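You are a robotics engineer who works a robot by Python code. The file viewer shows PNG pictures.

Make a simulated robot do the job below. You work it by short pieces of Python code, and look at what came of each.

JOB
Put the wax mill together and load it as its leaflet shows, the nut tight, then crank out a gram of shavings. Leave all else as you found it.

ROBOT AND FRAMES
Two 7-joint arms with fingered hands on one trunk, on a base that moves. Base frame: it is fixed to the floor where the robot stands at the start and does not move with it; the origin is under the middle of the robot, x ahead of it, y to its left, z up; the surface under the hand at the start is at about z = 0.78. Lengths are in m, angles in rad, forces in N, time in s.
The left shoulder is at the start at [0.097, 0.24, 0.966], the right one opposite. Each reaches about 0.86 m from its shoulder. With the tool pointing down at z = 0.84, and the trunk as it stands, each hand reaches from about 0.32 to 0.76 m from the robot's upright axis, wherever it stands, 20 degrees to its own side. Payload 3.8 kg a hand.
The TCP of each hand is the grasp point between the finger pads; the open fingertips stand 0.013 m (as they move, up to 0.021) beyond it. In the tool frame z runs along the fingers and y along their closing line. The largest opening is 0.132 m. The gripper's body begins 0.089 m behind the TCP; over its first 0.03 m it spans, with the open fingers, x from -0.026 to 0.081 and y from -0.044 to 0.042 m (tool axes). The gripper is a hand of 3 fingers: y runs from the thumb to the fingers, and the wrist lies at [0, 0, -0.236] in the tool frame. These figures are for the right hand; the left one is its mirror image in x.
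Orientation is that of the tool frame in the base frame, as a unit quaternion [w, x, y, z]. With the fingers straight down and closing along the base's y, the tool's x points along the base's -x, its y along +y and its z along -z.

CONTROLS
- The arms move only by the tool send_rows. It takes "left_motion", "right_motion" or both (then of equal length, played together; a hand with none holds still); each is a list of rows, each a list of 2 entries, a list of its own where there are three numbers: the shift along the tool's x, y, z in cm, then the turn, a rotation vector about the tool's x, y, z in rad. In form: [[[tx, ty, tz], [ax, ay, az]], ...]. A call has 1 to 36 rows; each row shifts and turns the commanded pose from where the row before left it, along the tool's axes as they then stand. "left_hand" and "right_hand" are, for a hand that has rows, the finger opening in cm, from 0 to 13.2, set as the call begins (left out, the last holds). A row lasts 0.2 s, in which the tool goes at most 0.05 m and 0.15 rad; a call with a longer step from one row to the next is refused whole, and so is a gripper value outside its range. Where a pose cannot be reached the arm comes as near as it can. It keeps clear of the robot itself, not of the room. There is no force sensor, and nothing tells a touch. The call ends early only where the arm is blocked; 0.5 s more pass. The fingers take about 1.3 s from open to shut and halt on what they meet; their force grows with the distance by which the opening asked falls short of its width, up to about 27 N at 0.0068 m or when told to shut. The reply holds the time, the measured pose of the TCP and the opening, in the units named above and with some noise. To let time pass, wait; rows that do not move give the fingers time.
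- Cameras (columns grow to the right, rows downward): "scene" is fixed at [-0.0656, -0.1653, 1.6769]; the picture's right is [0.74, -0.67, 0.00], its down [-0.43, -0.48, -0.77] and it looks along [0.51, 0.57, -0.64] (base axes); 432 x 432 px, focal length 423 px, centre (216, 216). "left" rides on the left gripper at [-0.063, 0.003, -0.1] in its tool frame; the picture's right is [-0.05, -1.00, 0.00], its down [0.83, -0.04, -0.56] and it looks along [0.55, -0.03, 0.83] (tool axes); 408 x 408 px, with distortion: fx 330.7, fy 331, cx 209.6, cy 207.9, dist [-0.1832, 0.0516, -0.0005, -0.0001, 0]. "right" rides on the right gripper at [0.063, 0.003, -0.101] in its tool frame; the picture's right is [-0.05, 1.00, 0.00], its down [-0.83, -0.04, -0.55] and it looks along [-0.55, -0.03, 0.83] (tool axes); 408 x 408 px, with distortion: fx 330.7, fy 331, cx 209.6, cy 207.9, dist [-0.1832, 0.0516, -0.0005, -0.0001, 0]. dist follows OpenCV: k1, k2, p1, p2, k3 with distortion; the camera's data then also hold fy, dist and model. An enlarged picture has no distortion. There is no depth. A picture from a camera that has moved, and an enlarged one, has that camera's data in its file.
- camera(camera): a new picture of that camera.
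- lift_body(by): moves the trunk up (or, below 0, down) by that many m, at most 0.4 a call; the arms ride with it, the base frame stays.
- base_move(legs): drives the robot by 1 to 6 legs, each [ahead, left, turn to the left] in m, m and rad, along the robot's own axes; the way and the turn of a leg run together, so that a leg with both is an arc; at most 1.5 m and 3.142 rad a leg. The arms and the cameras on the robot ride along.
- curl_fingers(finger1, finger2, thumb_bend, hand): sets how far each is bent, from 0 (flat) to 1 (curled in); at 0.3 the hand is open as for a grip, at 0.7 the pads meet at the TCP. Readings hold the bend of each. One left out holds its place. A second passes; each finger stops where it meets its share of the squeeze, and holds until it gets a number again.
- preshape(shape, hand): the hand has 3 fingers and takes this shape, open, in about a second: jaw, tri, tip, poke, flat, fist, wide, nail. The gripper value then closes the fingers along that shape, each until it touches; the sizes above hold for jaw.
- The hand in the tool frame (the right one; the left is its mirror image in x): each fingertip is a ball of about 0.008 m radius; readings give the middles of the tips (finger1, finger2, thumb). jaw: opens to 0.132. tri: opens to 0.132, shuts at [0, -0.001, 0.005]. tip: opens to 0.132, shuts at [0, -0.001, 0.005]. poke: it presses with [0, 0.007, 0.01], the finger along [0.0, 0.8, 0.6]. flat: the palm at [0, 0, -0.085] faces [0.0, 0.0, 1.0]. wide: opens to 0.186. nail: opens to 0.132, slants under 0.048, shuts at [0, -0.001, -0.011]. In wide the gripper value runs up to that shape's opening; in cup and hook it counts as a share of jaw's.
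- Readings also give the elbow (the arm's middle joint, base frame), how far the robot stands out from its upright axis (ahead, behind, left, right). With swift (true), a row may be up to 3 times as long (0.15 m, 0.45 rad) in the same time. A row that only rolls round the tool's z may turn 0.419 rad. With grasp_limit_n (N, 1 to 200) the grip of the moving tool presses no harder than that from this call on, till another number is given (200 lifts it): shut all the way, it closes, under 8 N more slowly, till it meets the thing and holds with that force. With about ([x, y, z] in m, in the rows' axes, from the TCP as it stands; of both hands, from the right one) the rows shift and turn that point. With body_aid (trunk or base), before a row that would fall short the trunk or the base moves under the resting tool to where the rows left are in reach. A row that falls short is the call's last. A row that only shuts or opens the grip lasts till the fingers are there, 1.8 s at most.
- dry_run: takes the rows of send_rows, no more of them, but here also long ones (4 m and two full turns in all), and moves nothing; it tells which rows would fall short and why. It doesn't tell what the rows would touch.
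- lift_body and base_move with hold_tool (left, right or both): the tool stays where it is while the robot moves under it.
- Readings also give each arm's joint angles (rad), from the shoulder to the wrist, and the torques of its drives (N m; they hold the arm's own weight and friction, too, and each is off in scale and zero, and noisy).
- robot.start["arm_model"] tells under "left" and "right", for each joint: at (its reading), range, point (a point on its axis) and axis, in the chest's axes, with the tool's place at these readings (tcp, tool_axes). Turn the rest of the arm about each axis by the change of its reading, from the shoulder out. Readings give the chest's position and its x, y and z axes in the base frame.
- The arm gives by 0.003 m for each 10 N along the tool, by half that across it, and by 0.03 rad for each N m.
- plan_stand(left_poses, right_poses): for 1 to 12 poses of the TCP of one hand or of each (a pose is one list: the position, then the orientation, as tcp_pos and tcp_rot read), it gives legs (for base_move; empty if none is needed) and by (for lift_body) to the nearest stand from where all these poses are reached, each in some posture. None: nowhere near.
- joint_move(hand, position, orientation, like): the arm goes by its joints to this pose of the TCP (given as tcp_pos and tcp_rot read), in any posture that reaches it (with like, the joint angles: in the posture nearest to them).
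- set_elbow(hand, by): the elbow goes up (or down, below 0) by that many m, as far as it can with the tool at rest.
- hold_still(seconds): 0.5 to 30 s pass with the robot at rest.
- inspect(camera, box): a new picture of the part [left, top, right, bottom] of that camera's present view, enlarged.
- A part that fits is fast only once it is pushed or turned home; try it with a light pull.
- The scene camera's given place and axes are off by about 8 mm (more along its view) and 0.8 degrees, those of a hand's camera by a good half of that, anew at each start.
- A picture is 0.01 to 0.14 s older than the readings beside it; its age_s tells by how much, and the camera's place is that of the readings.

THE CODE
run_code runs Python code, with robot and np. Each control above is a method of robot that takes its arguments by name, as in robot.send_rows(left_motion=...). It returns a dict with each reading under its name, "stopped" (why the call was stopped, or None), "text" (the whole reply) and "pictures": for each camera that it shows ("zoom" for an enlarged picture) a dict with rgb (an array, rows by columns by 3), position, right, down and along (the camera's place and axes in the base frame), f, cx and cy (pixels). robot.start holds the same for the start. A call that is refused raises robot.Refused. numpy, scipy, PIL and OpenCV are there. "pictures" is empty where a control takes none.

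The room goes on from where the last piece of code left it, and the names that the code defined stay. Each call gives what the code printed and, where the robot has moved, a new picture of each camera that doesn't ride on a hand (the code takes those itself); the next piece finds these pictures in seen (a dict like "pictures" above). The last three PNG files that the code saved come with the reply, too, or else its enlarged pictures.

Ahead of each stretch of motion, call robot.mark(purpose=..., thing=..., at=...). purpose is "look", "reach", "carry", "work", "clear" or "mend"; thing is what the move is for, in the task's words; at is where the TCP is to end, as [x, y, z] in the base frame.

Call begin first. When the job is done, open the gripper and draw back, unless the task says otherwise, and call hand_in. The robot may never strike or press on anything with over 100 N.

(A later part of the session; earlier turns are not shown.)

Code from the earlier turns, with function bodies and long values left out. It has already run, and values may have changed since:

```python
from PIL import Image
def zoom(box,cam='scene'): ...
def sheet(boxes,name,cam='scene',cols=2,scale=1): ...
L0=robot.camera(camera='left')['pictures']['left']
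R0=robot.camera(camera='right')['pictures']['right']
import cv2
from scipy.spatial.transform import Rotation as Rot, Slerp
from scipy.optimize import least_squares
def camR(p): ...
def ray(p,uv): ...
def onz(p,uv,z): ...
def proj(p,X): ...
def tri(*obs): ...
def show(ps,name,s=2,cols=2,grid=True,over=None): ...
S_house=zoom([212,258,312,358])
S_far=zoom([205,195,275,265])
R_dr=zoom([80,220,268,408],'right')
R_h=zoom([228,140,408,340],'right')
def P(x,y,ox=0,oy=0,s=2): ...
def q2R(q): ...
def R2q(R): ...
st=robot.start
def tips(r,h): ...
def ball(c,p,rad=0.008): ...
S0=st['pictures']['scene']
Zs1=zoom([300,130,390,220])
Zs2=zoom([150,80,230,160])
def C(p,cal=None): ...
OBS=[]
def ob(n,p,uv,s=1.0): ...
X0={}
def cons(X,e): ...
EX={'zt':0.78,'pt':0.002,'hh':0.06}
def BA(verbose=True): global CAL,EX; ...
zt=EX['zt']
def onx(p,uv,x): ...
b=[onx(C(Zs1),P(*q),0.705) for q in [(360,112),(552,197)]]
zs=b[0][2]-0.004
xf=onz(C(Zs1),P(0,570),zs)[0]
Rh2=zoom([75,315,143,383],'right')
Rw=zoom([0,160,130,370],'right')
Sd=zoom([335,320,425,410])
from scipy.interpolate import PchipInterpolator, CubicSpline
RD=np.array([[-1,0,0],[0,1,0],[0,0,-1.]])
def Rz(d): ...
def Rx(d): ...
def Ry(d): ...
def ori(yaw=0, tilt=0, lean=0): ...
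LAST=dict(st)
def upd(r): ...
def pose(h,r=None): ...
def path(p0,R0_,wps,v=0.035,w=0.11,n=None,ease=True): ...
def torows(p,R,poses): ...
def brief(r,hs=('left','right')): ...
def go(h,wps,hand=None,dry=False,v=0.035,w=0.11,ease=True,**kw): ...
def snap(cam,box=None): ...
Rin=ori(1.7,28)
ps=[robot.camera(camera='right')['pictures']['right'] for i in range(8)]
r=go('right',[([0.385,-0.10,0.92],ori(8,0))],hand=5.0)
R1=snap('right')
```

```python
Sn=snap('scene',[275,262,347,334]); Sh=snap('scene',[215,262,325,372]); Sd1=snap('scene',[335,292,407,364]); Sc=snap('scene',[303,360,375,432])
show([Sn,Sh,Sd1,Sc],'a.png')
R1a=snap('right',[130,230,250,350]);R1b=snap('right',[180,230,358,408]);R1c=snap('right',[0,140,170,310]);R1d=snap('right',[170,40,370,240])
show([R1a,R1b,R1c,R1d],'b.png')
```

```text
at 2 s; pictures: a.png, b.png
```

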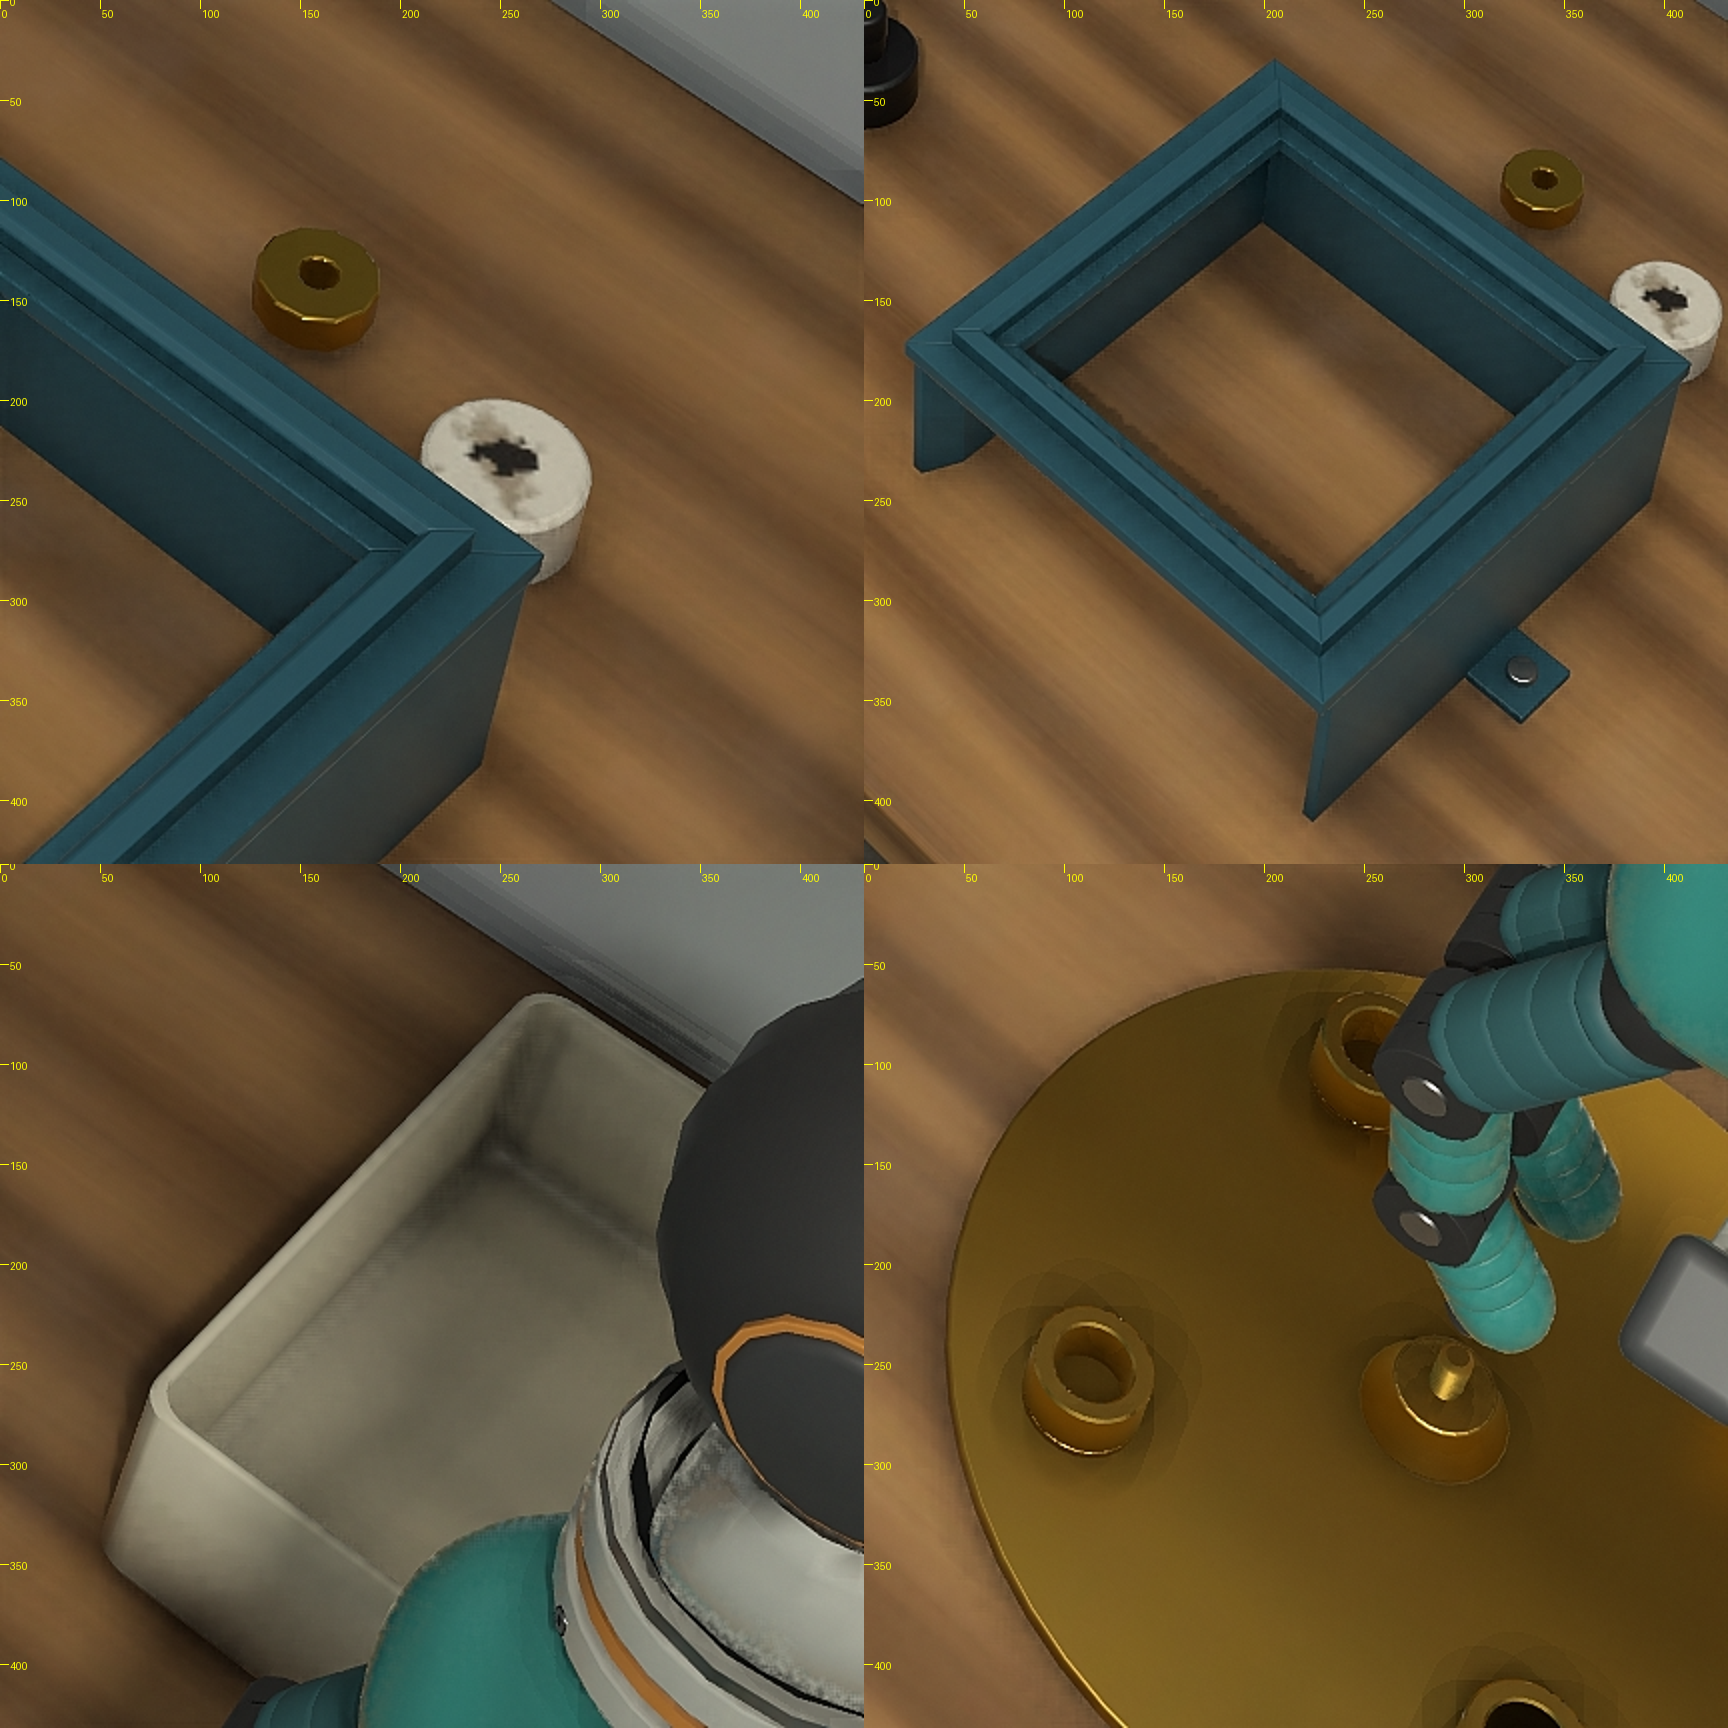

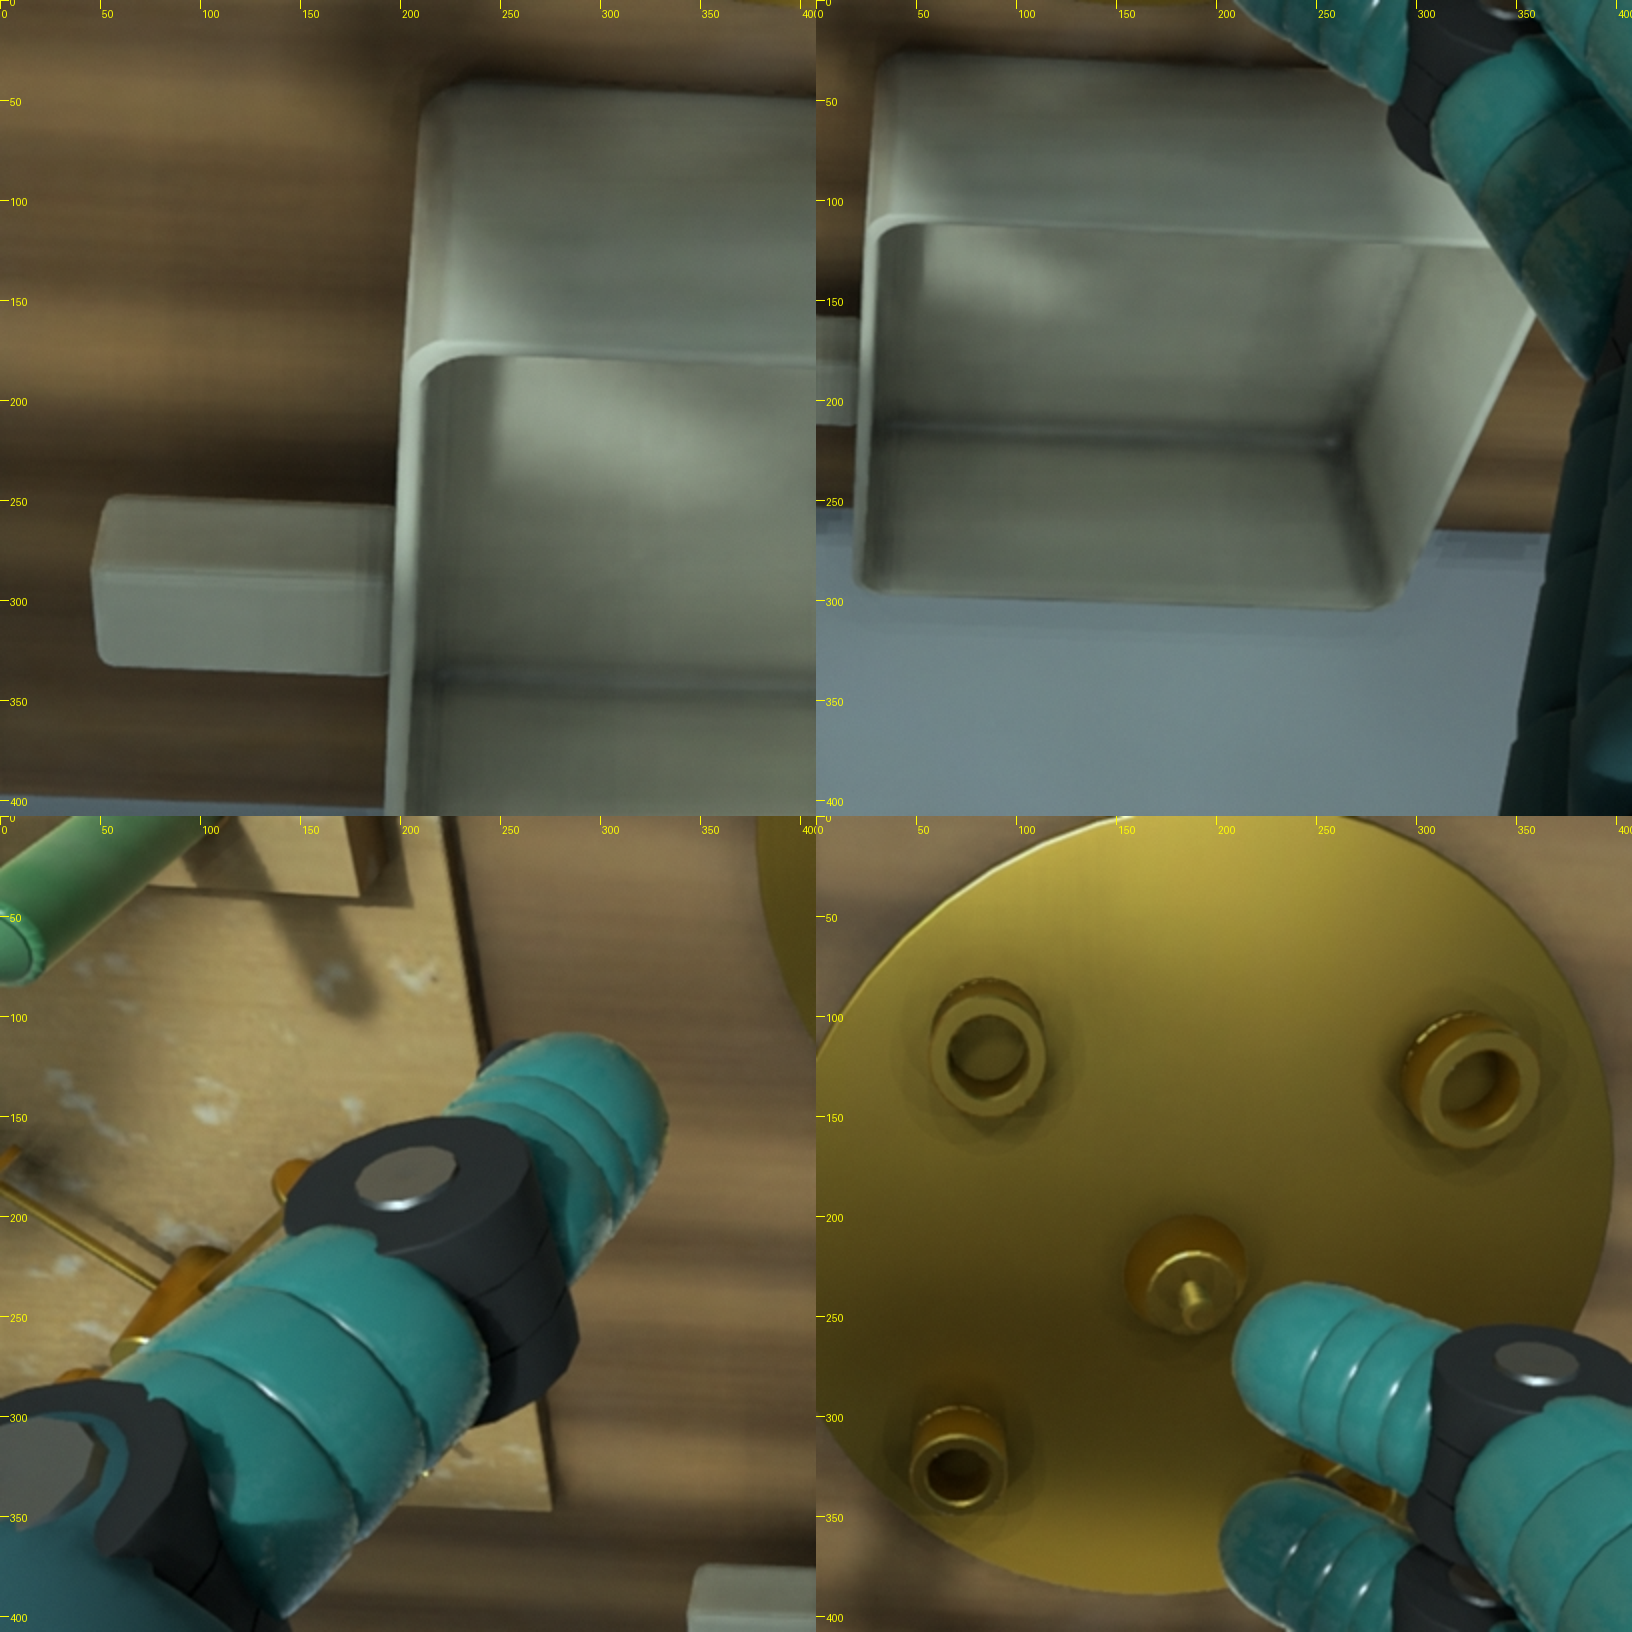

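```python
OBS=[o for o in OBS if not (o[0]=='c2' and o[1] is R0)]
ob('c2',R0,P(379,360),1.0)
ob('c3',R0,P(179,376),1.0);ob('c3',R1d,P(988,1058,816,816))
ob('c4',R_dr,P(1047,1028,864,864));ob('c4',R1d,P(959,1473,816,816))
ob('c2',R1d,P(1479,1090,816,816));ob('c2',Sc,P(1093,1364,864,864))
ob('cpin',R1d,P(1198,1311,816,816),1.5);ob('cpin',Sc,P(1457,1356,864,864),1.5)
ob('htopL',Sh,P(906,344,864));ob('htopBL',Sh,P(1274,59,864));ob('htopBR',Sh,P(1690,364,864));ob('htopR',Sh,P(1322,708,864))
ob('hfootR',Sh,P(1312,821,864));ob('hfootBR',Sh,P(1650,500,864));ob('hfootL',Sh,P(914,467,864));ob('screwR',Sh,P(1522,668,864))
ob('board',R1c,P(552,1510,0,816));ob('board',Rw,P(910,470,648,0,1.5))
ob('ha',R1a,P(104,494),2);ob('ha',Rh2,P(205,219,0,0,1.5),3)
ob('hb',R1a,P(91,569),2);ob('hb',Rh2,P(178,298,0,0,1.5),3)
ob('hc',R1a,P(100,665),2);ob('hc',Rh2,P(221,385,0,0,1.5),3)
ob('d1',R1a,P(403,339),2);ob('d1',R_dr,P(1034,1293,864,864),2)
ob('d2',R_dr,P(1592,1266,864,864),2);ob('d2',Sd1,P(137,1396,0,864),3)
ob('d3',R_dr,P(1594,1547,864,864),2);ob('d3',R1b,P(1390,611,816),2);ob('d3',Sd1,P(538,978,0,864),3)
ob('d4',R_dr,P(1145,1565,864,864),2);ob('d4',R1b,P(852,592,816),2)
def cons2(X,e):
    r=[(X[n][2]-X['c1'][2])/0.0003 for n in ('c3','c4')]
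    r+=[(X[n][2]-X['d1'][2])/0.0005 for n in ('d2','d3','d4')]
    r+=list((X['d1']+X['d3']-X['d2']-X['d4'])[:2]/0.001)
    r+=list((X['ha']-X['hb'])[:2]/0.0005)+[(X['hb'][2]-X['hc'][2])/0.0005,((X['hb']+X['hc']-X['d1']-X['d4'])[0]/2-0.0012)/0.001]
    r+=list(((X['c1']+X['c2']+X['c3']+X['c4'])/4-X['cpin'])[:2]/0.0005)
    return r
CONS=[cons,cons2]
sd=BA()
for n in X0: print(n,X0[n],sd[n])
zt=EX['zt']
print('candle',onz(C(R1),P(67,262),zt+0.025),onz(C(R1c),P(0,945,0,816),zt+0.08),'spider',onz(C(R1c),P(135,1355,0,816),zt+0.04))
print('board far', onz(C(R1),P(130,583),zt), 'table',onz(C(R1),P(130,683),zt))
```

```text
cost 56.00571785438591 213 117
scene [-0.0167 -0.0126 -0.0095  0.0047  0.0034 -0.0086] sd [0.0036 0.0035 0.0031 0.0037 0.0037 0.0026]
left [ 0.0001  0.0106 -0.0038  0.0036 -0.0053 -0.0042] sd [0.0055 0.005  0.0034 0.0024 0.003  0.0015]
right [-0.0038 -0.0066 -0.0122  0.0032  0.0007 -0.0087] sd [0.004  0.0041 0.0031 0.0016 0.0015 0.0026]
{'zt': (np.float64(0.7795), np.float64(0.0032)), 'pt': (np.float64(0.0021), np.float64(0.0008)), 'hh': (np.float64(0.0669), np.float64(0.0008))}
  bad c2 scene [-0.2616  2.5696]
c1 [ 0.4589 -0.0066  0.8034] [0.0017 0.0013 0.0024]
c2 [ 0.3719 -0.009   0.8034] [0.0014 0.0012 0.0024]
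cpin [ 0.4169 -0.0515  0.8092] [0.0015 0.0012 0.0025]
cupL0 [0.3124 0.4244 0.8179] [0.0016 0.0022 0.003 ]
cupR0 [0.3158 0.3505 0.8179] [0.0016 0.002  0.003 ]
hfootBR [0.5253 0.1275 0.7794] [0.0024 0.0014 0.0032]
hfootL [0.3559 0.2908 0.7795] [0.0017 0.0018 0.0032]
hfootR [0.362  0.1227 0.7797] [0.0017 0.0013 0.0032]
htopBL [0.522  0.2964 0.8465] [0.0022 0.0018 0.003 ]
htopBR [0.527  0.1273 0.8466] [0.0023 0.0014 0.0029]
htopL [0.353  0.2911 0.8464] [0.0016 0.0017 0.0029]
htopR [0.358  0.1221 0.846 ] [0.0017 0.0013 0.0029]
hub0 [0.3138 0.3876 0.8189] [0.0016 0.0021 0.003 ]
knob0 [0.3874 0.3908 0.8602] [0.0018 0.0021 0.003 ]
pl_fl [0.4453 0.6198 0.7816] [0.0022 0.0031 0.0032]
pl_fr [0.4632 0.4904 0.7816] [0.0022 0.0026 0.0032]
pl_nl [0.3158 0.6021 0.7815] [0.0018 0.0031 0.0032]
pl_nr [0.3337 0.4727 0.7817] [0.0018 0.0025 0.0032]
post0 [0.3894 0.5461 0.8396] [0.0019 0.0028 0.0032]
screwL [0.4364 0.3061 0.7858] [0.002  0.0023 0.0038]
screwR [0.4437 0.1125 0.7858] [0.0025 0.0016 0.0038]
w1 [0.4493 0.421  0.8228] [0.002  0.0022 0.0034]
board [ 0.6034 -0.1871  0.7883] [0.0041 0.002  0.0041]
c3 [ 0.3752 -0.0968  0.8034] [0.0015 0.0014 0.0024]
c4 [ 0.4622 -0.0938  0.8034] [0.0016 0.0014 0.0024]
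d1 [ 0.5273 -0.1025  0.8343] [0.0022 0.0014 0.0028]
d2 [0.5195 0.0431 0.8343] [0.0023 0.0015 0.0028]
d3 [0.6636 0.0477 0.8342] [0.0026 0.0017 0.0028]
d4 [ 0.6714 -0.0977  0.8343] [0.0026 0.0017 0.0028]
ha [ 0.5889 -0.146   0.8129] [0.0024 0.0015 0.003 ]
hb [ 0.5889 -0.1459  0.8265] [0.0024 0.0015 0.0029]
hc [ 0.6124 -0.1449  0.8265] [0.0025 0.0016 0.0029]
candle [ 0.4141 -0.2294  0.8045] [ 0.4151 -0.2273  0.8595] spider [ 0.5297 -0.2566  0.8195]
board far [ 0.6226 -0.247   0.7795] table [ 0.7315 -0.2681  0.7795]
at 2 s; pictures: none, as the robot has not moved
```

```python
robot.mark(purpose='reach',thing='drawer',at=[0.6,-0.125,0.82])
r=go('right',[([0.47,-0.115,0.872],ori(40,5,8)),([0.597,-0.135,0.86],ori(91,15,0))])
R2=snap('right'); 
Sk=snap('scene',[0,130,150,280]); Sk2=snap('scene',[0,250,182,432])
show([R2],'a.png');show([Sk,Sk2],'b.png')
```

```text
t 3.7 stopped stopped in row 8 (right hand): the arm was blocked; the commanded pose is now the measured one
  right [ 0.4603 -0.1124  0.8716] z [ 0.1795  0.0479 -0.9826] x [-0.7675 -0.618  -0.1703] w 0.0498 el [0.3696, -0.4163, 1.0399] 
    q [2.131, 1.162, -1.052, 2.124, 1.696, -1.689, -0.775] tau [17.3, 10.09, 6.49, -2.91, -0.23, 0.13, 0.01]
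at 4 s; pictures: scene, a.png, b.png
```

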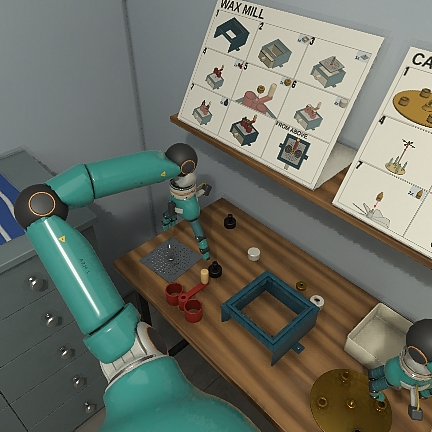

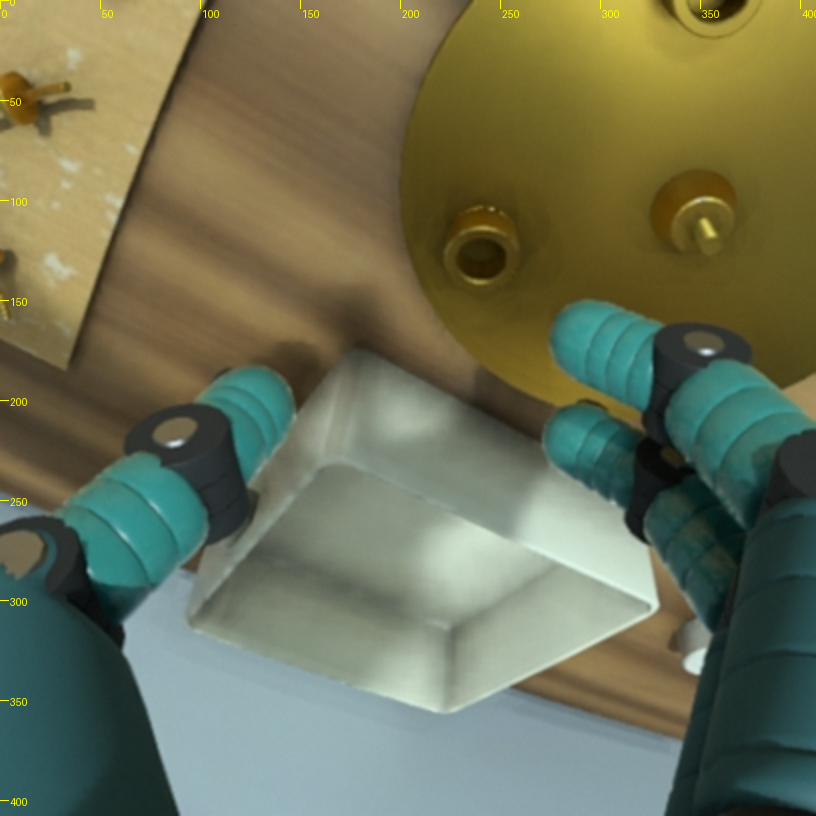

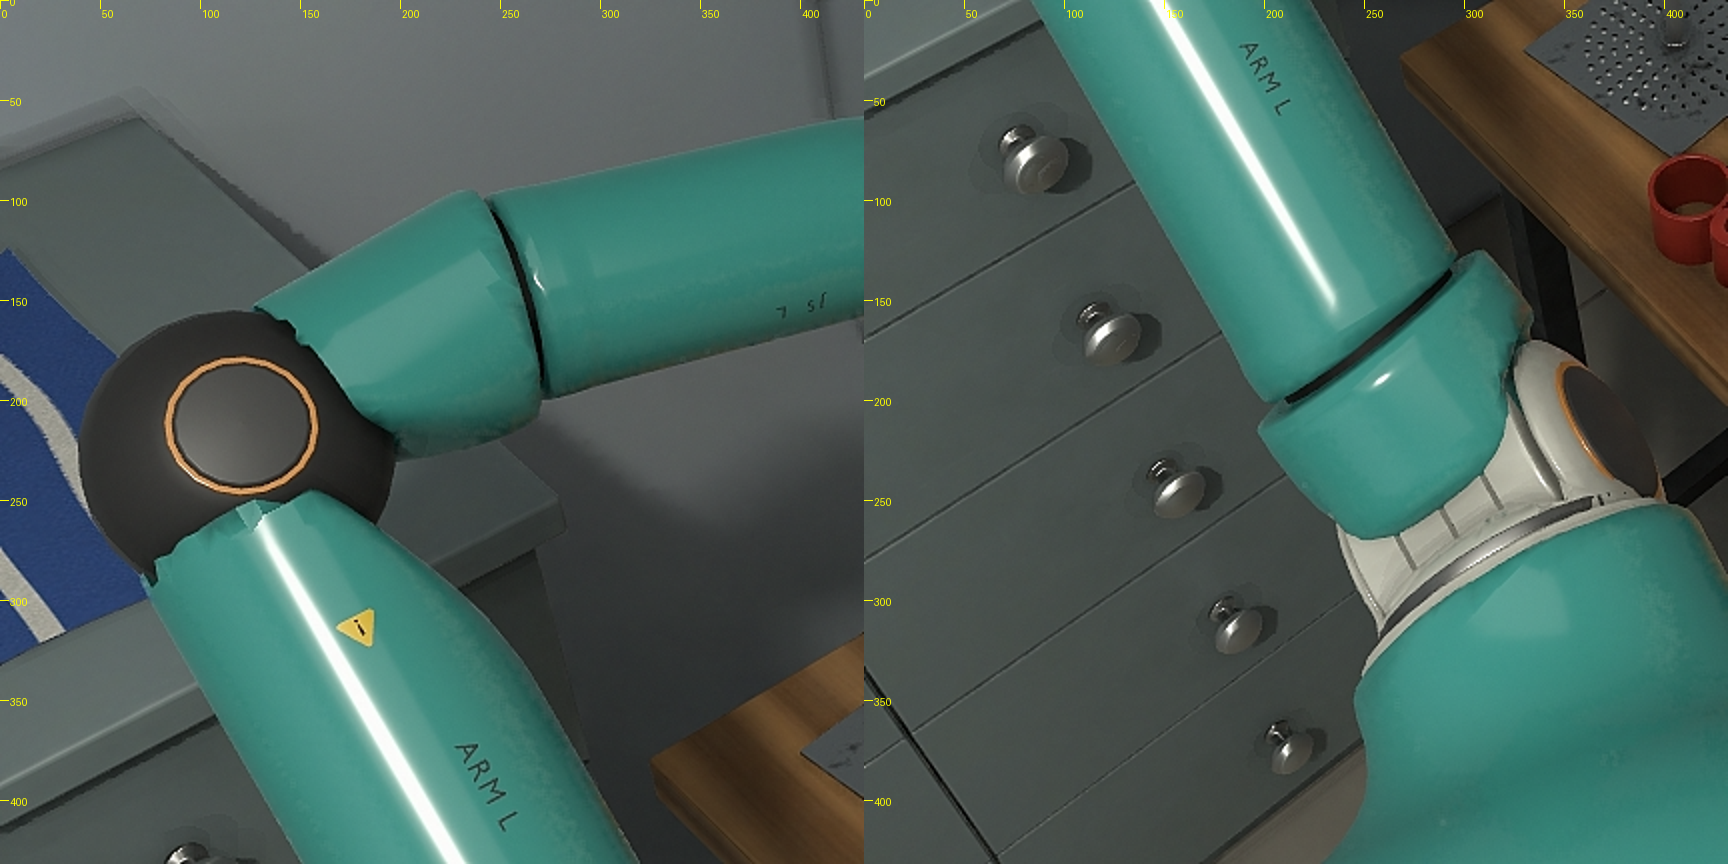

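```python
print({k:LAST[k] for k in ('stands out','chest position','chest axes','robot x, y, heading')})
AM=st['arm_model']
def FK(h,q,r=None):
    r=r or LAST; m=AM[h]; Rc=np.array(r['chest axes']).T; pc=np.array(r['chest position'])
    R=np.eye(3);t=np.zeros(3);pts=[];axs=[]
    for i in range(7):
        a=R@np.array(m['axis'][i]);a/=np.linalg.norm(a);p=R@np.array(m['point'][i])+t
        pts.append(pc+Rc@p);axs.append(Rc@a)
        D=Rot.from_rotvec(a*(q[i]-m['at'][i])).as_matrix(); R=D@R; t=D@(t-p)+p
    return pc+Rc@(R@np.array(m['tcp'])+t), Rc@R@np.array(m['tool_axes']).T, np.array(pts),np.array(axs)
def gfeat(h,q,r=None):
    p,R,pts,axs=FK(h,q,r)
    coms=[((pts[1]+pts[3])/2,2),(pts[3],3),((pts[3]+pts[5])/2,4),(pts[5],5),(p-0.13*R[:,2],7)]
    return np.array([[axs[j]@np.cross(c-pts[j],[0,0,9.81]) if j<n else 0 for c,n in coms] for j in range(7)])
q0=st['right_joint angles'];q1=[2.309, 1.117, -1.058, 2.133, 2.03, -1.775, -0.094];q2=LAST['right_joint angles']
A=np.vstack([gfeat('right',q0),gfeat('right',q1),gfeat('left',st['left_joint angles'])]);b=np.r_[st['right_joint torques'],[12.09, 1.67, 5.57, -3.27, -0.05, -0.05, 0.02],st['left_joint torques']]
from scipy.optimize import nnls
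m,_=nnls(A,b);print(m,A@m-b)
d=np.array(LAST['right_joint torques'])-gfeat('right',q2)@m;print('resid',d)
p,R,pts,axs=FK('right',q2);print(p,pts)
J=np.array([np.cross(axs[j],pts[3]-pts[j]) for j in range(2)])
print('force on elbow',-np.linalg.pinv(J)@d[:2])
Rq=snap('right',[0,0,204,204]); Lq=snap('left',[204,204,408,408])
show([Rq,Lq],'a.png')
```

```text
{'stands out': [0.506, 0.296, 0.555, 0.478], 'chest position': [0.0562, 0.0019, 0.9779], 'chest axes': [[0.8309, -0.0014, -0.5564], [0.0008, 1.0, -0.0013], [0.5564, 0.0007, 0.8309]], 'robot x, y, heading': [-0.004, -0.0006, -0.001]}
[2.1035 0.     2.3748 0.8594 0.    ] [-0.121  -0.0092 -0.0662  1.1432 -0.03   -0.04    0.03   -0.2649  0.7171 -0.0362  0.7736  0.05    0.05   -0.02    0.9518  0.6027  0.1871  0.6859 -0.0202
  0.11    0.    ]
resid [ 4.9847  7.0292  0.542  -1.2631 -0.23    0.13    0.01  ]
[ 0.4604 -0.111   0.8714] [[ 0.0727 -0.172   0.967 ]
 [ 0.1036 -0.2318  0.9822]
 [ 0.1778 -0.2921  0.9973]
 [ 0.3673 -0.4101  1.0413]
 [ 0.4026 -0.3205  1.0672]
 [ 0.4179 -0.1219  1.1036]
 [ 0.4278 -0.1194  1.0496]]
force on elbow [ 13.0669  11.8851 -22.8717]
at 4 s; pictures: a.png
```

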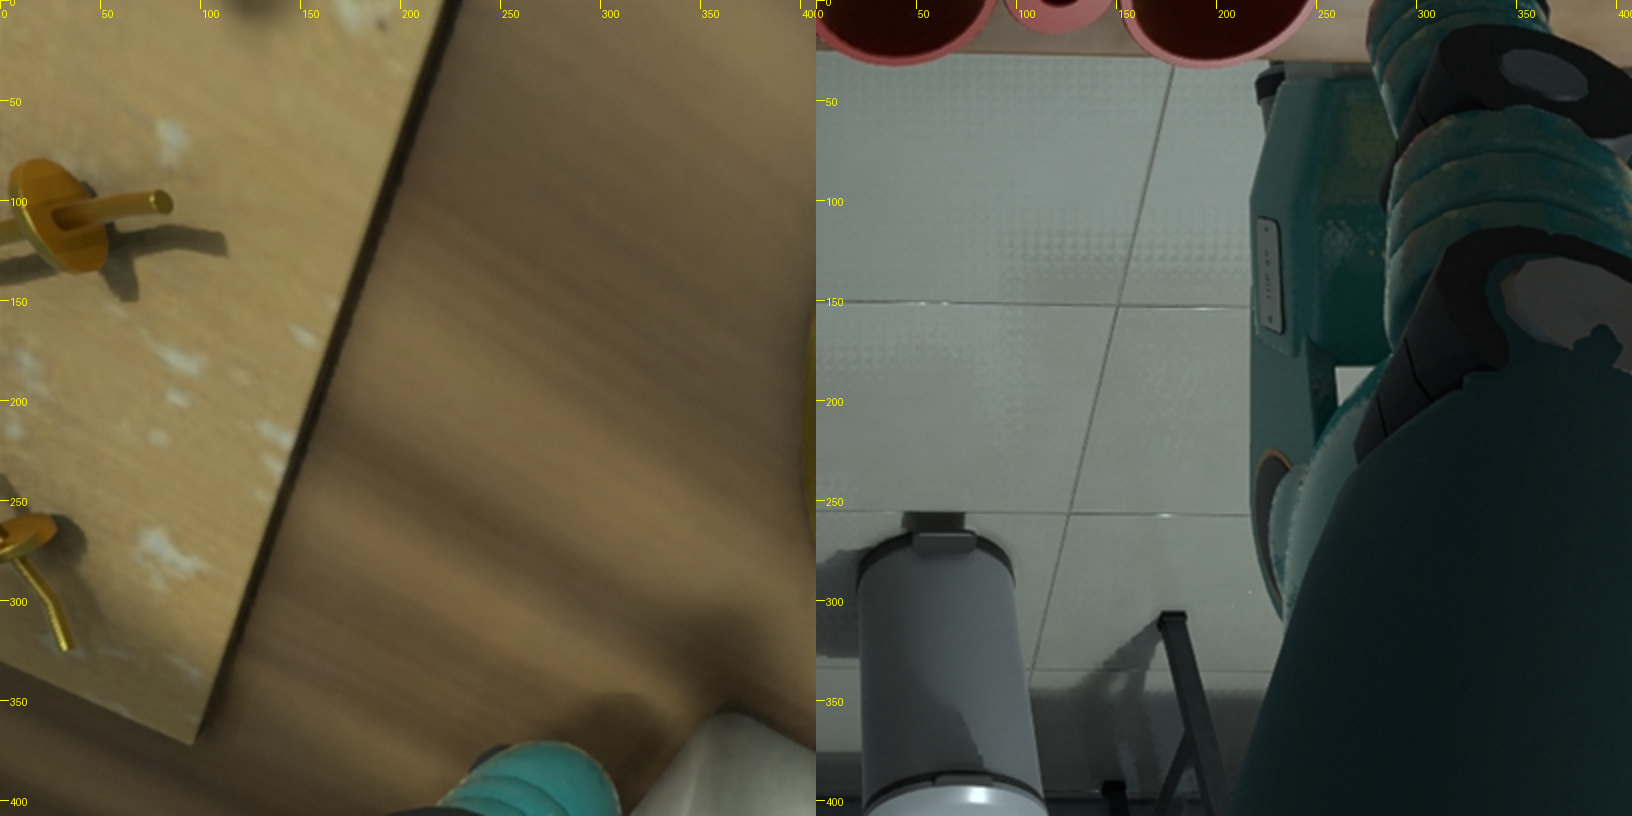

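```python
r=upd(robot.hold_still(seconds=0.5)); print(r['text'])
d=np.array(LAST['right_joint torques'])-gfeat('right',LAST['right_joint angles'])@m;print('resid',d)
```

```text
time: 4.2
left_tcp_pos: [0.3801, 0.448, 0.9391]
left_tcp_rot: [0.002, 0.0, 1.0, -0.001]
left_grip_width: 0.1319
left_shape: jaw
left_bend: [0.3, 0.3, 0.3]
left_fingertips: [[-0.0123, 0.0733, 0.0051], [0.0121, 0.0734, 0.0051], [0.0001, -0.0747, 0.0042]]
left_joint angles: [1.117, 2.424, -0.492, 1.897, -0.845, 1.485, -1.382]
left_joint torques: [3.23, 8.04, 4.66, -4.46, 0.02, -0.09, -0.05]
left_elbow: [0.0858, 0.4819, 1.1842]
right_tcp_pos: [0.4609, -0.1118, 0.8708]
right_tcp_rot: [0.092, -0.328, 0.94, -0.009]
right_grip_width: 0.0498
right_shape: jaw
right_bend: [0.55, 0.55, 0.55]
right_fingertips: [[0.0123, 0.0331, 0.0045], [-0.0124, 0.0331, 0.0044], [-0.0003, -0.0344, 0.004]]
right_joint angles: [2.129, 1.162, -1.054, 2.126, 1.695, -1.688, -0.775]
right_joint torques: [16.09, 4.58, 6.38, -2.33, -0.14, 0.1, 0.0]
right_elbow: [0.3696, -0.4163, 1.0399]
trunk travel left (down, up): [-0.275, 0.207]
robot x, y, heading: [-0.0036, -0.0008, -0.001]
stands out: [0.505, 0.296, 0.556, 0.477]
chest position: [0.0562, 0.002, 0.9782]
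chest axes: [[0.8313, -0.0014, -0.5558], [0.0006, 1.0, -0.0016], [0.5558, 0.001, 0.8313]]
resid [ 3.7786  1.5112  0.4302 -0.6915 -0.14    0.1     0.    ]
at 4 s; pictures: scene
```

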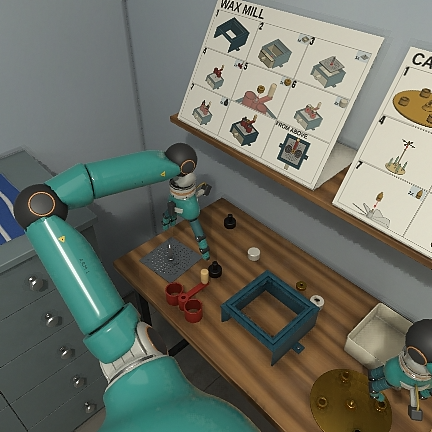

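```python
L1=snap('left'); S1=snap('scene')
def blend(a,b):
    ga=cv2.cvtColor(a,cv2.COLOR_RGB2GRAY).astype(float);gb=cv2.cvtColor(b,cv2.COLOR_RGB2GRAY).astype(float); gb*=ga.mean()/gb.mean()
    return np.clip(np.dstack([ga,gb,gb])*1.5,0,255).astype(np.uint8)
Image.fromarray(blend(S0['rgb'],S1['rgb'])).resize((1296,1296),Image.BICUBIC).save('a.png')
Image.fromarray(blend(L0['rgb'],L1['rgb'])).resize((1224,1224),Image.BICUBIC).save('b.png')
print(L0['position'],L1['position'],L0['along'],L1['along'])
print([onz(C(R0),uv,0) for uv in [(52,50),(0,70),(0,0)]])
for F in ([0,0,1],[0,1,0],[-1,0,0]): print(F,-J@np.array(F))
```

```text
[0.4447 0.4503 1.039 ] [0.4432 0.4508 1.0414] [-0.5536 -0.0284 -0.8323] [-0.5506 -0.0289 -0.8343]
[array([ 0.3357, -0.4883,  0.    ]), array([ 0.3749, -0.6868,  0.    ]), array([ 0.1731, -0.618 ,  0.    ])]
[0, 0, 1] [-0.2425 -0.0679]
[0, 1, 0] [-0.0606  0.2547]
[-1, 0, 0] [-0.0122 -0.1874]
at 4 s; pictures: a.png, b.png
```

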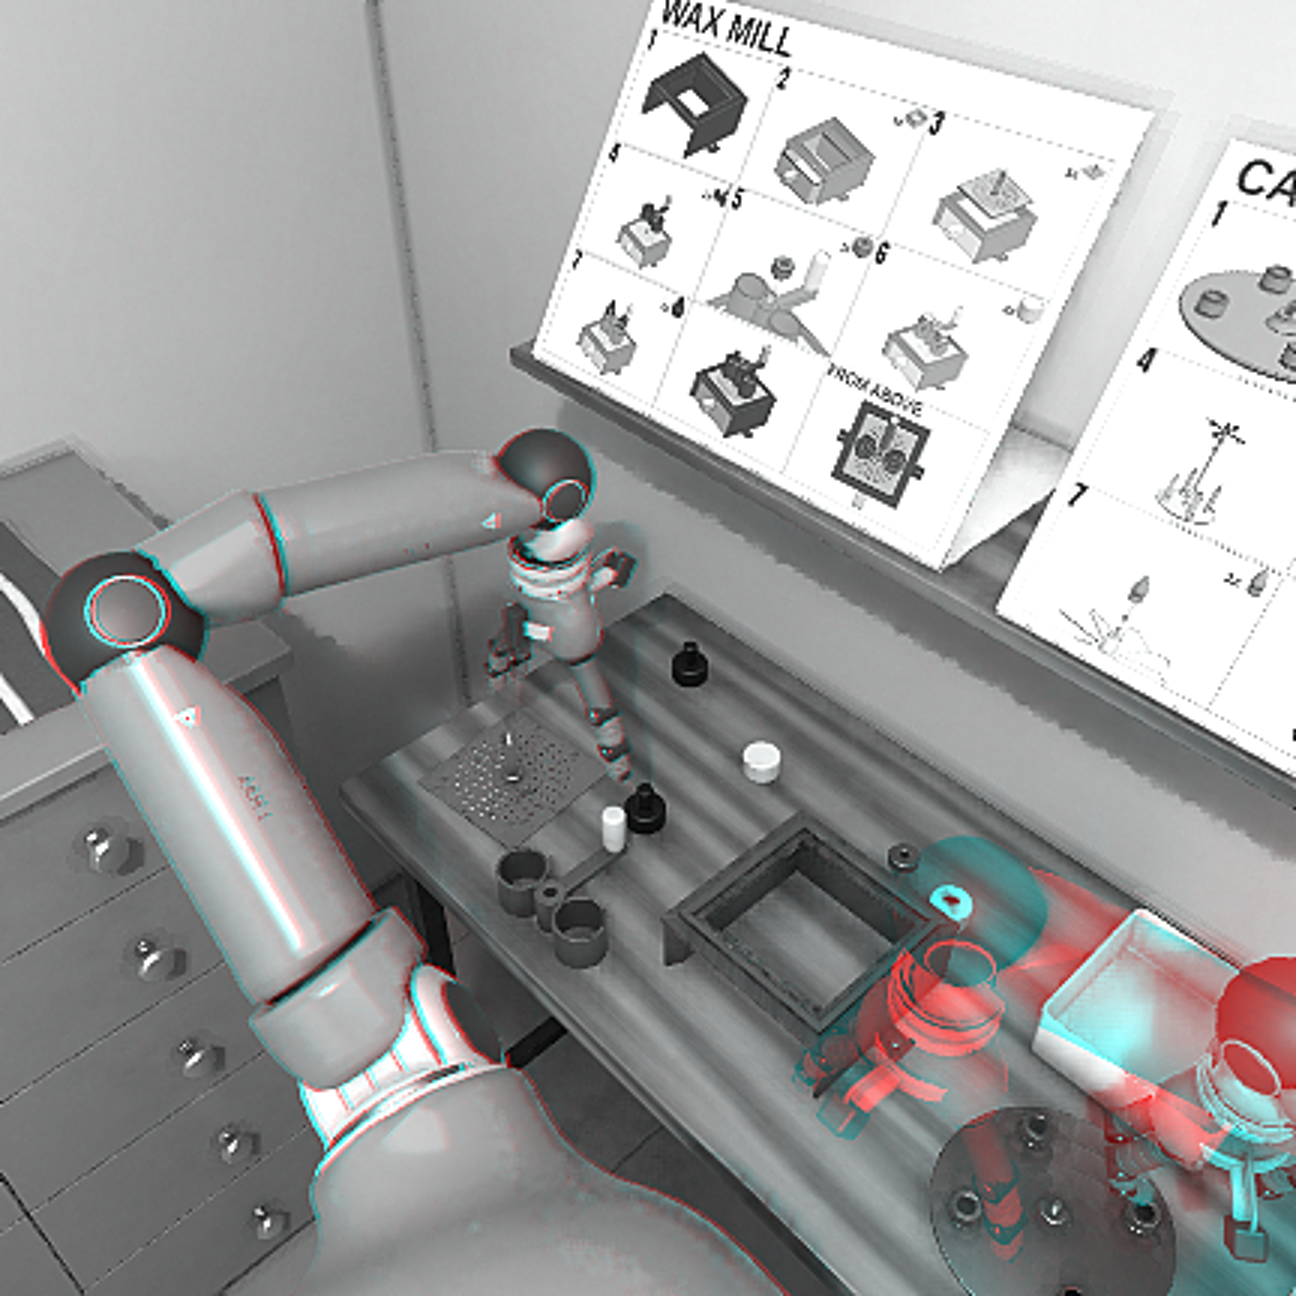

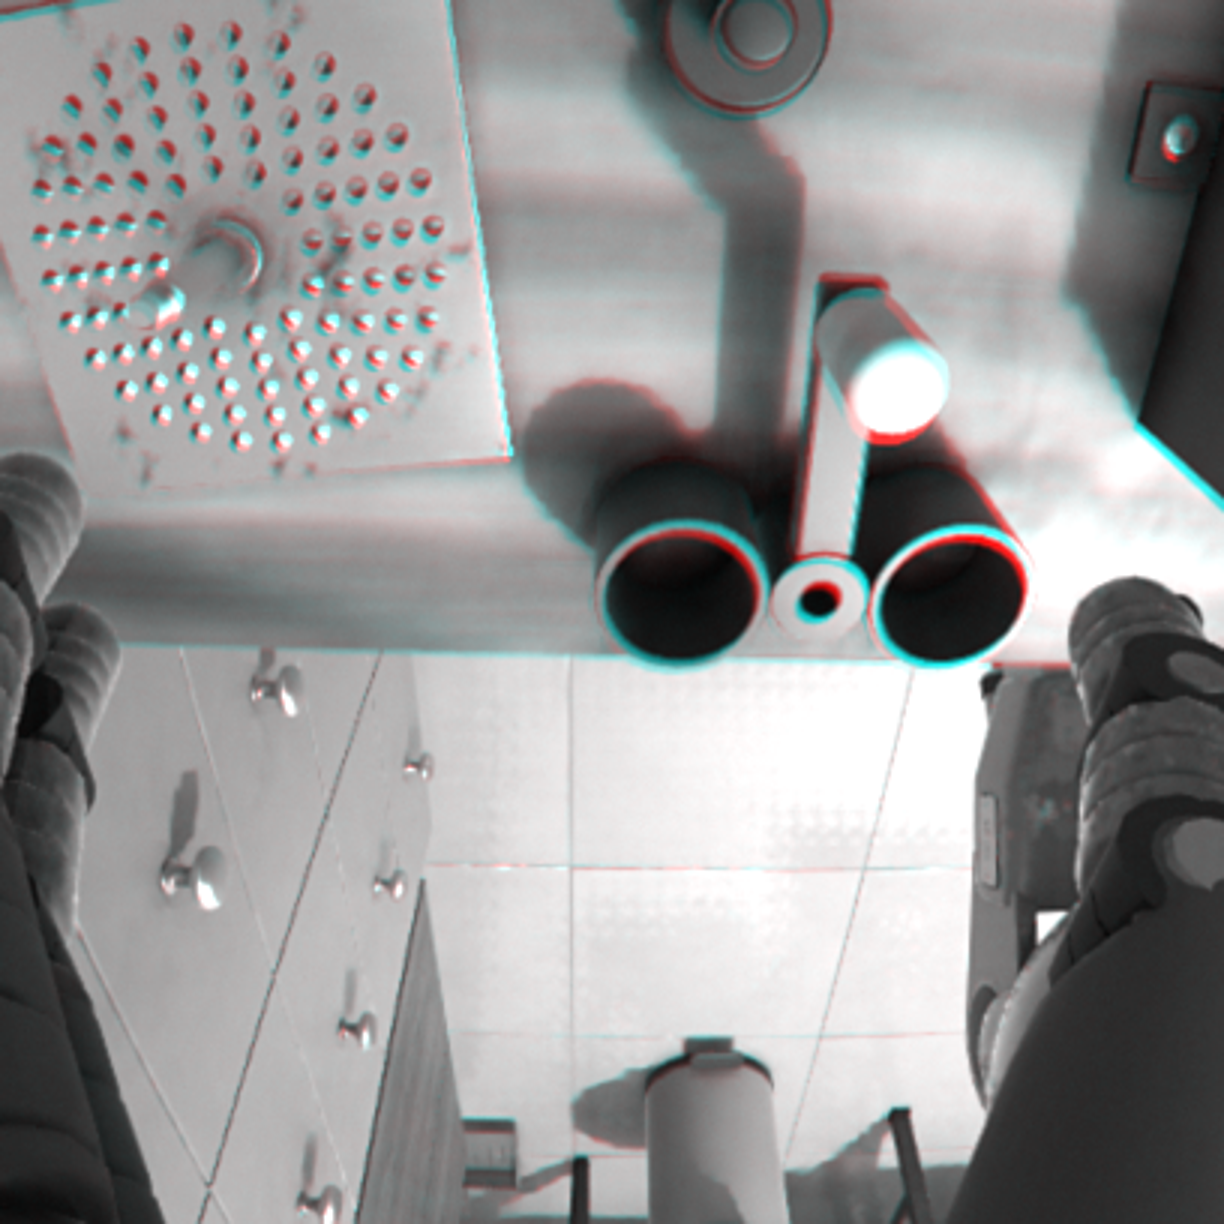

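```python
p,R=pose('right')
robot.mark(purpose='look',thing='what the right elbow touched',at=p.tolist())
r=upd(robot.send_rows(right_motion=[[[0,0,0],[0,0,a]] for a in (0.15,0.3,0.38,0.38,0.38,0.3,0.15)])); brief(r)
print(LAST['chest position'])
R3=snap('right'); show([R3],'a.png',s=2.5)
```

```text
t 5.4 stopped stopped in row 4 (right hand): the arm was blocked; the commanded pose is now the measured one
  left [0.3798 0.4479 0.9393] z [ 0.004 -0.002 -1.   ] x [-1.    -0.    -0.004] w 0.1319 el [0.0858, 0.4819, 1.1842] 
    q [1.117, 2.423, -0.492, 1.899, -0.845, 1.485, -1.382] tau [3.73, 8.29, 4.58, -4.59, 0.03, -0.06, 0.02]
  right [ 0.4602 -0.1122  0.8697] z [ 0.1726  0.0408 -0.9841] x [-0.9843 -0.0306 -0.1739] w 0.0498 el [0.3726, -0.4104, 1.0423] 
    q [2.131, 1.161, -1.066, 2.121, 1.695, -1.684, -0.141] tau [16.34, 2.71, 6.33, -1.96, -0.22, 0.16, 0.03]
[0.0561, 0.0018, 0.9784]
at 5 s; pictures: scene, a.png
```

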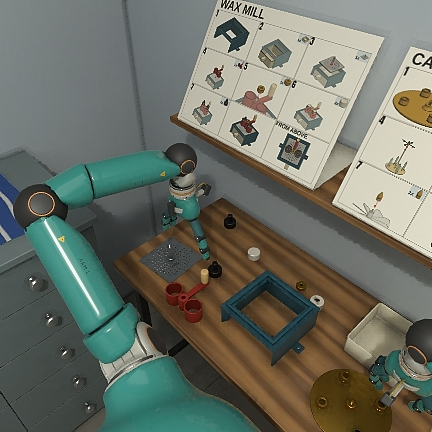

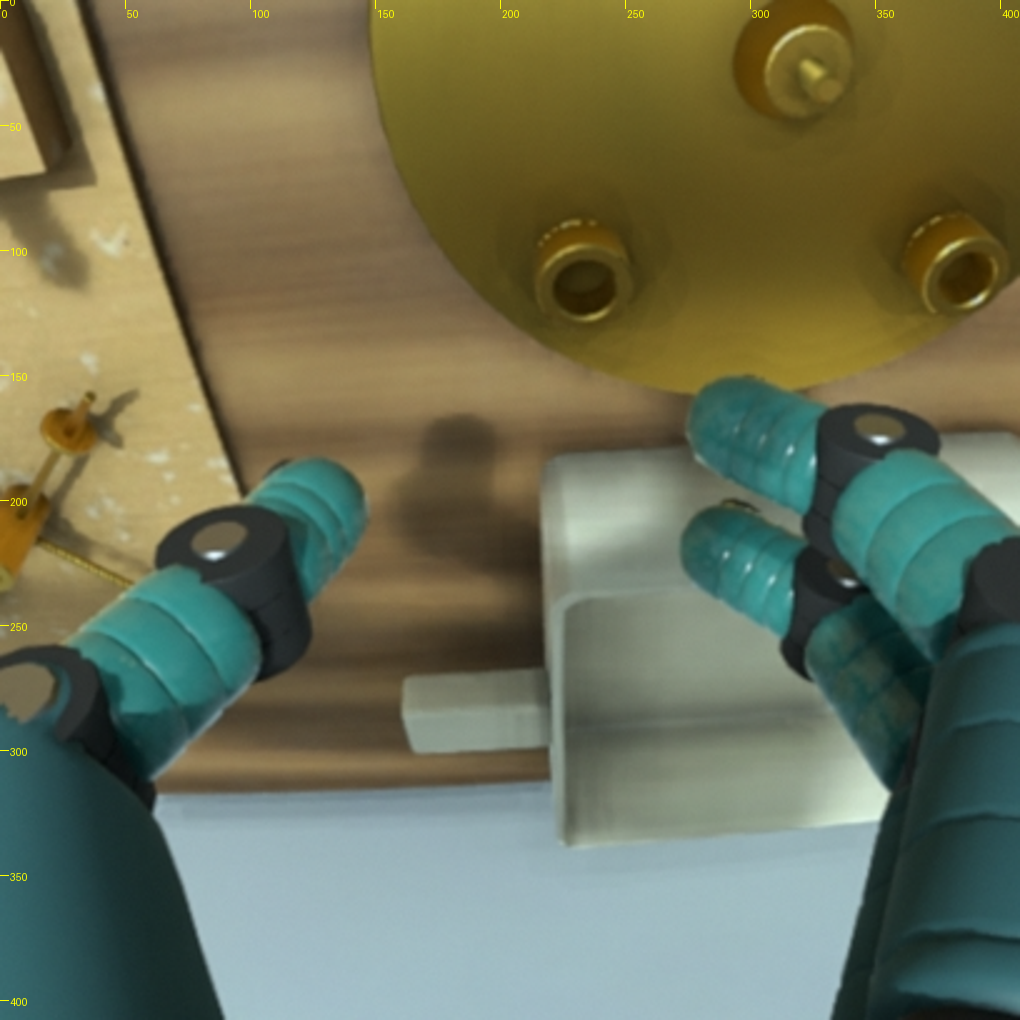

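```python
def ony(p,uv,y):
    o,d=ray(p,uv); return o+d*(y-o[1])/d[1]
fl=[onz(C(Sk2),P(*q,864),0) for q in [(1215,862),(1365,740)]];print('floor line',fl)
print([onz(C(L0),P(*q),0) for q in [(284,585),(240,812)]])
for y in (0.62,0.66,0.70): print(y,ony(C(Sk),P(560,497),y),ony(C(Sk),P(0,790),y),'knob',ony(C(Sk2),P(1040,165,864),y-0.02))
# knobs seen by both cameras
print(tri((C(Sk2),P(1182,493,864)),(C(L0),P(137,585))),tri((C(Sk2),P(1240,630,864)),(C(L0),P(195,460))),tri((C(Sk2),P(1290,752,864)),(C(L0),P(195,460))))
print('leg',onz(C(Sk2),P(1570,400,864),0),onz(C(S0),(165,352),0),onz(C(S0),(186,343),0))
# true motion of left camera between L0 and L1
g0=cv2.cvtColor(L0['rgb'],cv2.COLOR_RGB2GRAY);g1=cv2.cvtColor(L1['rgb'],cv2.COLOR_RGB2GRAY)
pts_=np.array([[60,14],[120,34],[144,92],[94,148],[31,120],[15,64],[168,152],[272,201],[392,47],[250,10],[190,288],[236,348],[299,372],[193,387],[163,378]],np.float32)
zz=[.782]*7+[.819,.786,.823,0,0.02,0,0,0.1]
p1,s_,e_=cv2.calcOpticalFlowPyrLK(g0,g1,pts_,None,winSize=(15,15),maxLevel=2)
X=np.array([onz(L0,u,z) for u,z in zip(pts_,zz)])
def f(x):
    q=dict(L0);q['position']=L0['position']+x[:3];q['right'],q['down'],q['along']=(Rot.from_rotvec(x[3:]).as_matrix()@camR(L0)).T
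    return (proj(q,X)-p1).ravel()
s=least_squares(f,np.zeros(6),loss='soft_l1',f_scale=0.3);print('true motion',s.x,np.abs(s.fun).mean())
print('camera data',L1['position']-L0['position'],Rot.from_matrix(camR(L1)@camR(L0).T).as_rotvec())
a=FK('left',st['left_joint angles'],st);b=FK('left',LAST['left_joint angles']);print('FK',b[0]-a[0],Rot.from_matrix(b[1]@a[1].T).as_rotvec())
```

```text
floor line [array([-0.0301,  0.6942,  0.    ]), array([0.1109, 0.7016, 0.    ])]
[array([-0.7254,  0.6862,  0.    ]), array([-1.9834,  0.9435,  0.    ])]
0.62 [0.2333 0.62   0.9863] [-0.0111  0.62    0.9768] knob [0.0415 0.6    0.8929]
0.66 [0.2484 0.66   0.9514] [-0.0083  0.66    0.9414] knob [0.0471 0.64   0.8523]
0.7 [0.2636 0.7    0.9165] [-0.0054  0.7     0.9061] knob [0.0528 0.68   0.8117]
(array([0.0342, 0.6156, 0.65  ]), [0.04915818382057615, 0.049158183820576004]) (array([0.0293, 0.62  , 0.4703]), [0.04384890494280032, 0.043848904942800394]) (array([0.0156, 0.5929, 0.4324]), [0.0826889085551778, 0.08268890855517771])
leg [0.4279 0.8619 0.    ] [0.4307 0.7379 0.    ] [0.5282 0.7122 0.    ]
true motion [-0.0027  0.0014  0.0009 -0.002  -0.0032 -0.0004] 0.9579365668863754
camera data [-0.0015  0.0005  0.0024] [-0.0013 -0.0037 -0.0009]
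FK [-0.0033  0.0012  0.0007] [-0.002  -0.0019 -0.0022]
at 5 s; pictures: none, as the robot has not moved
```

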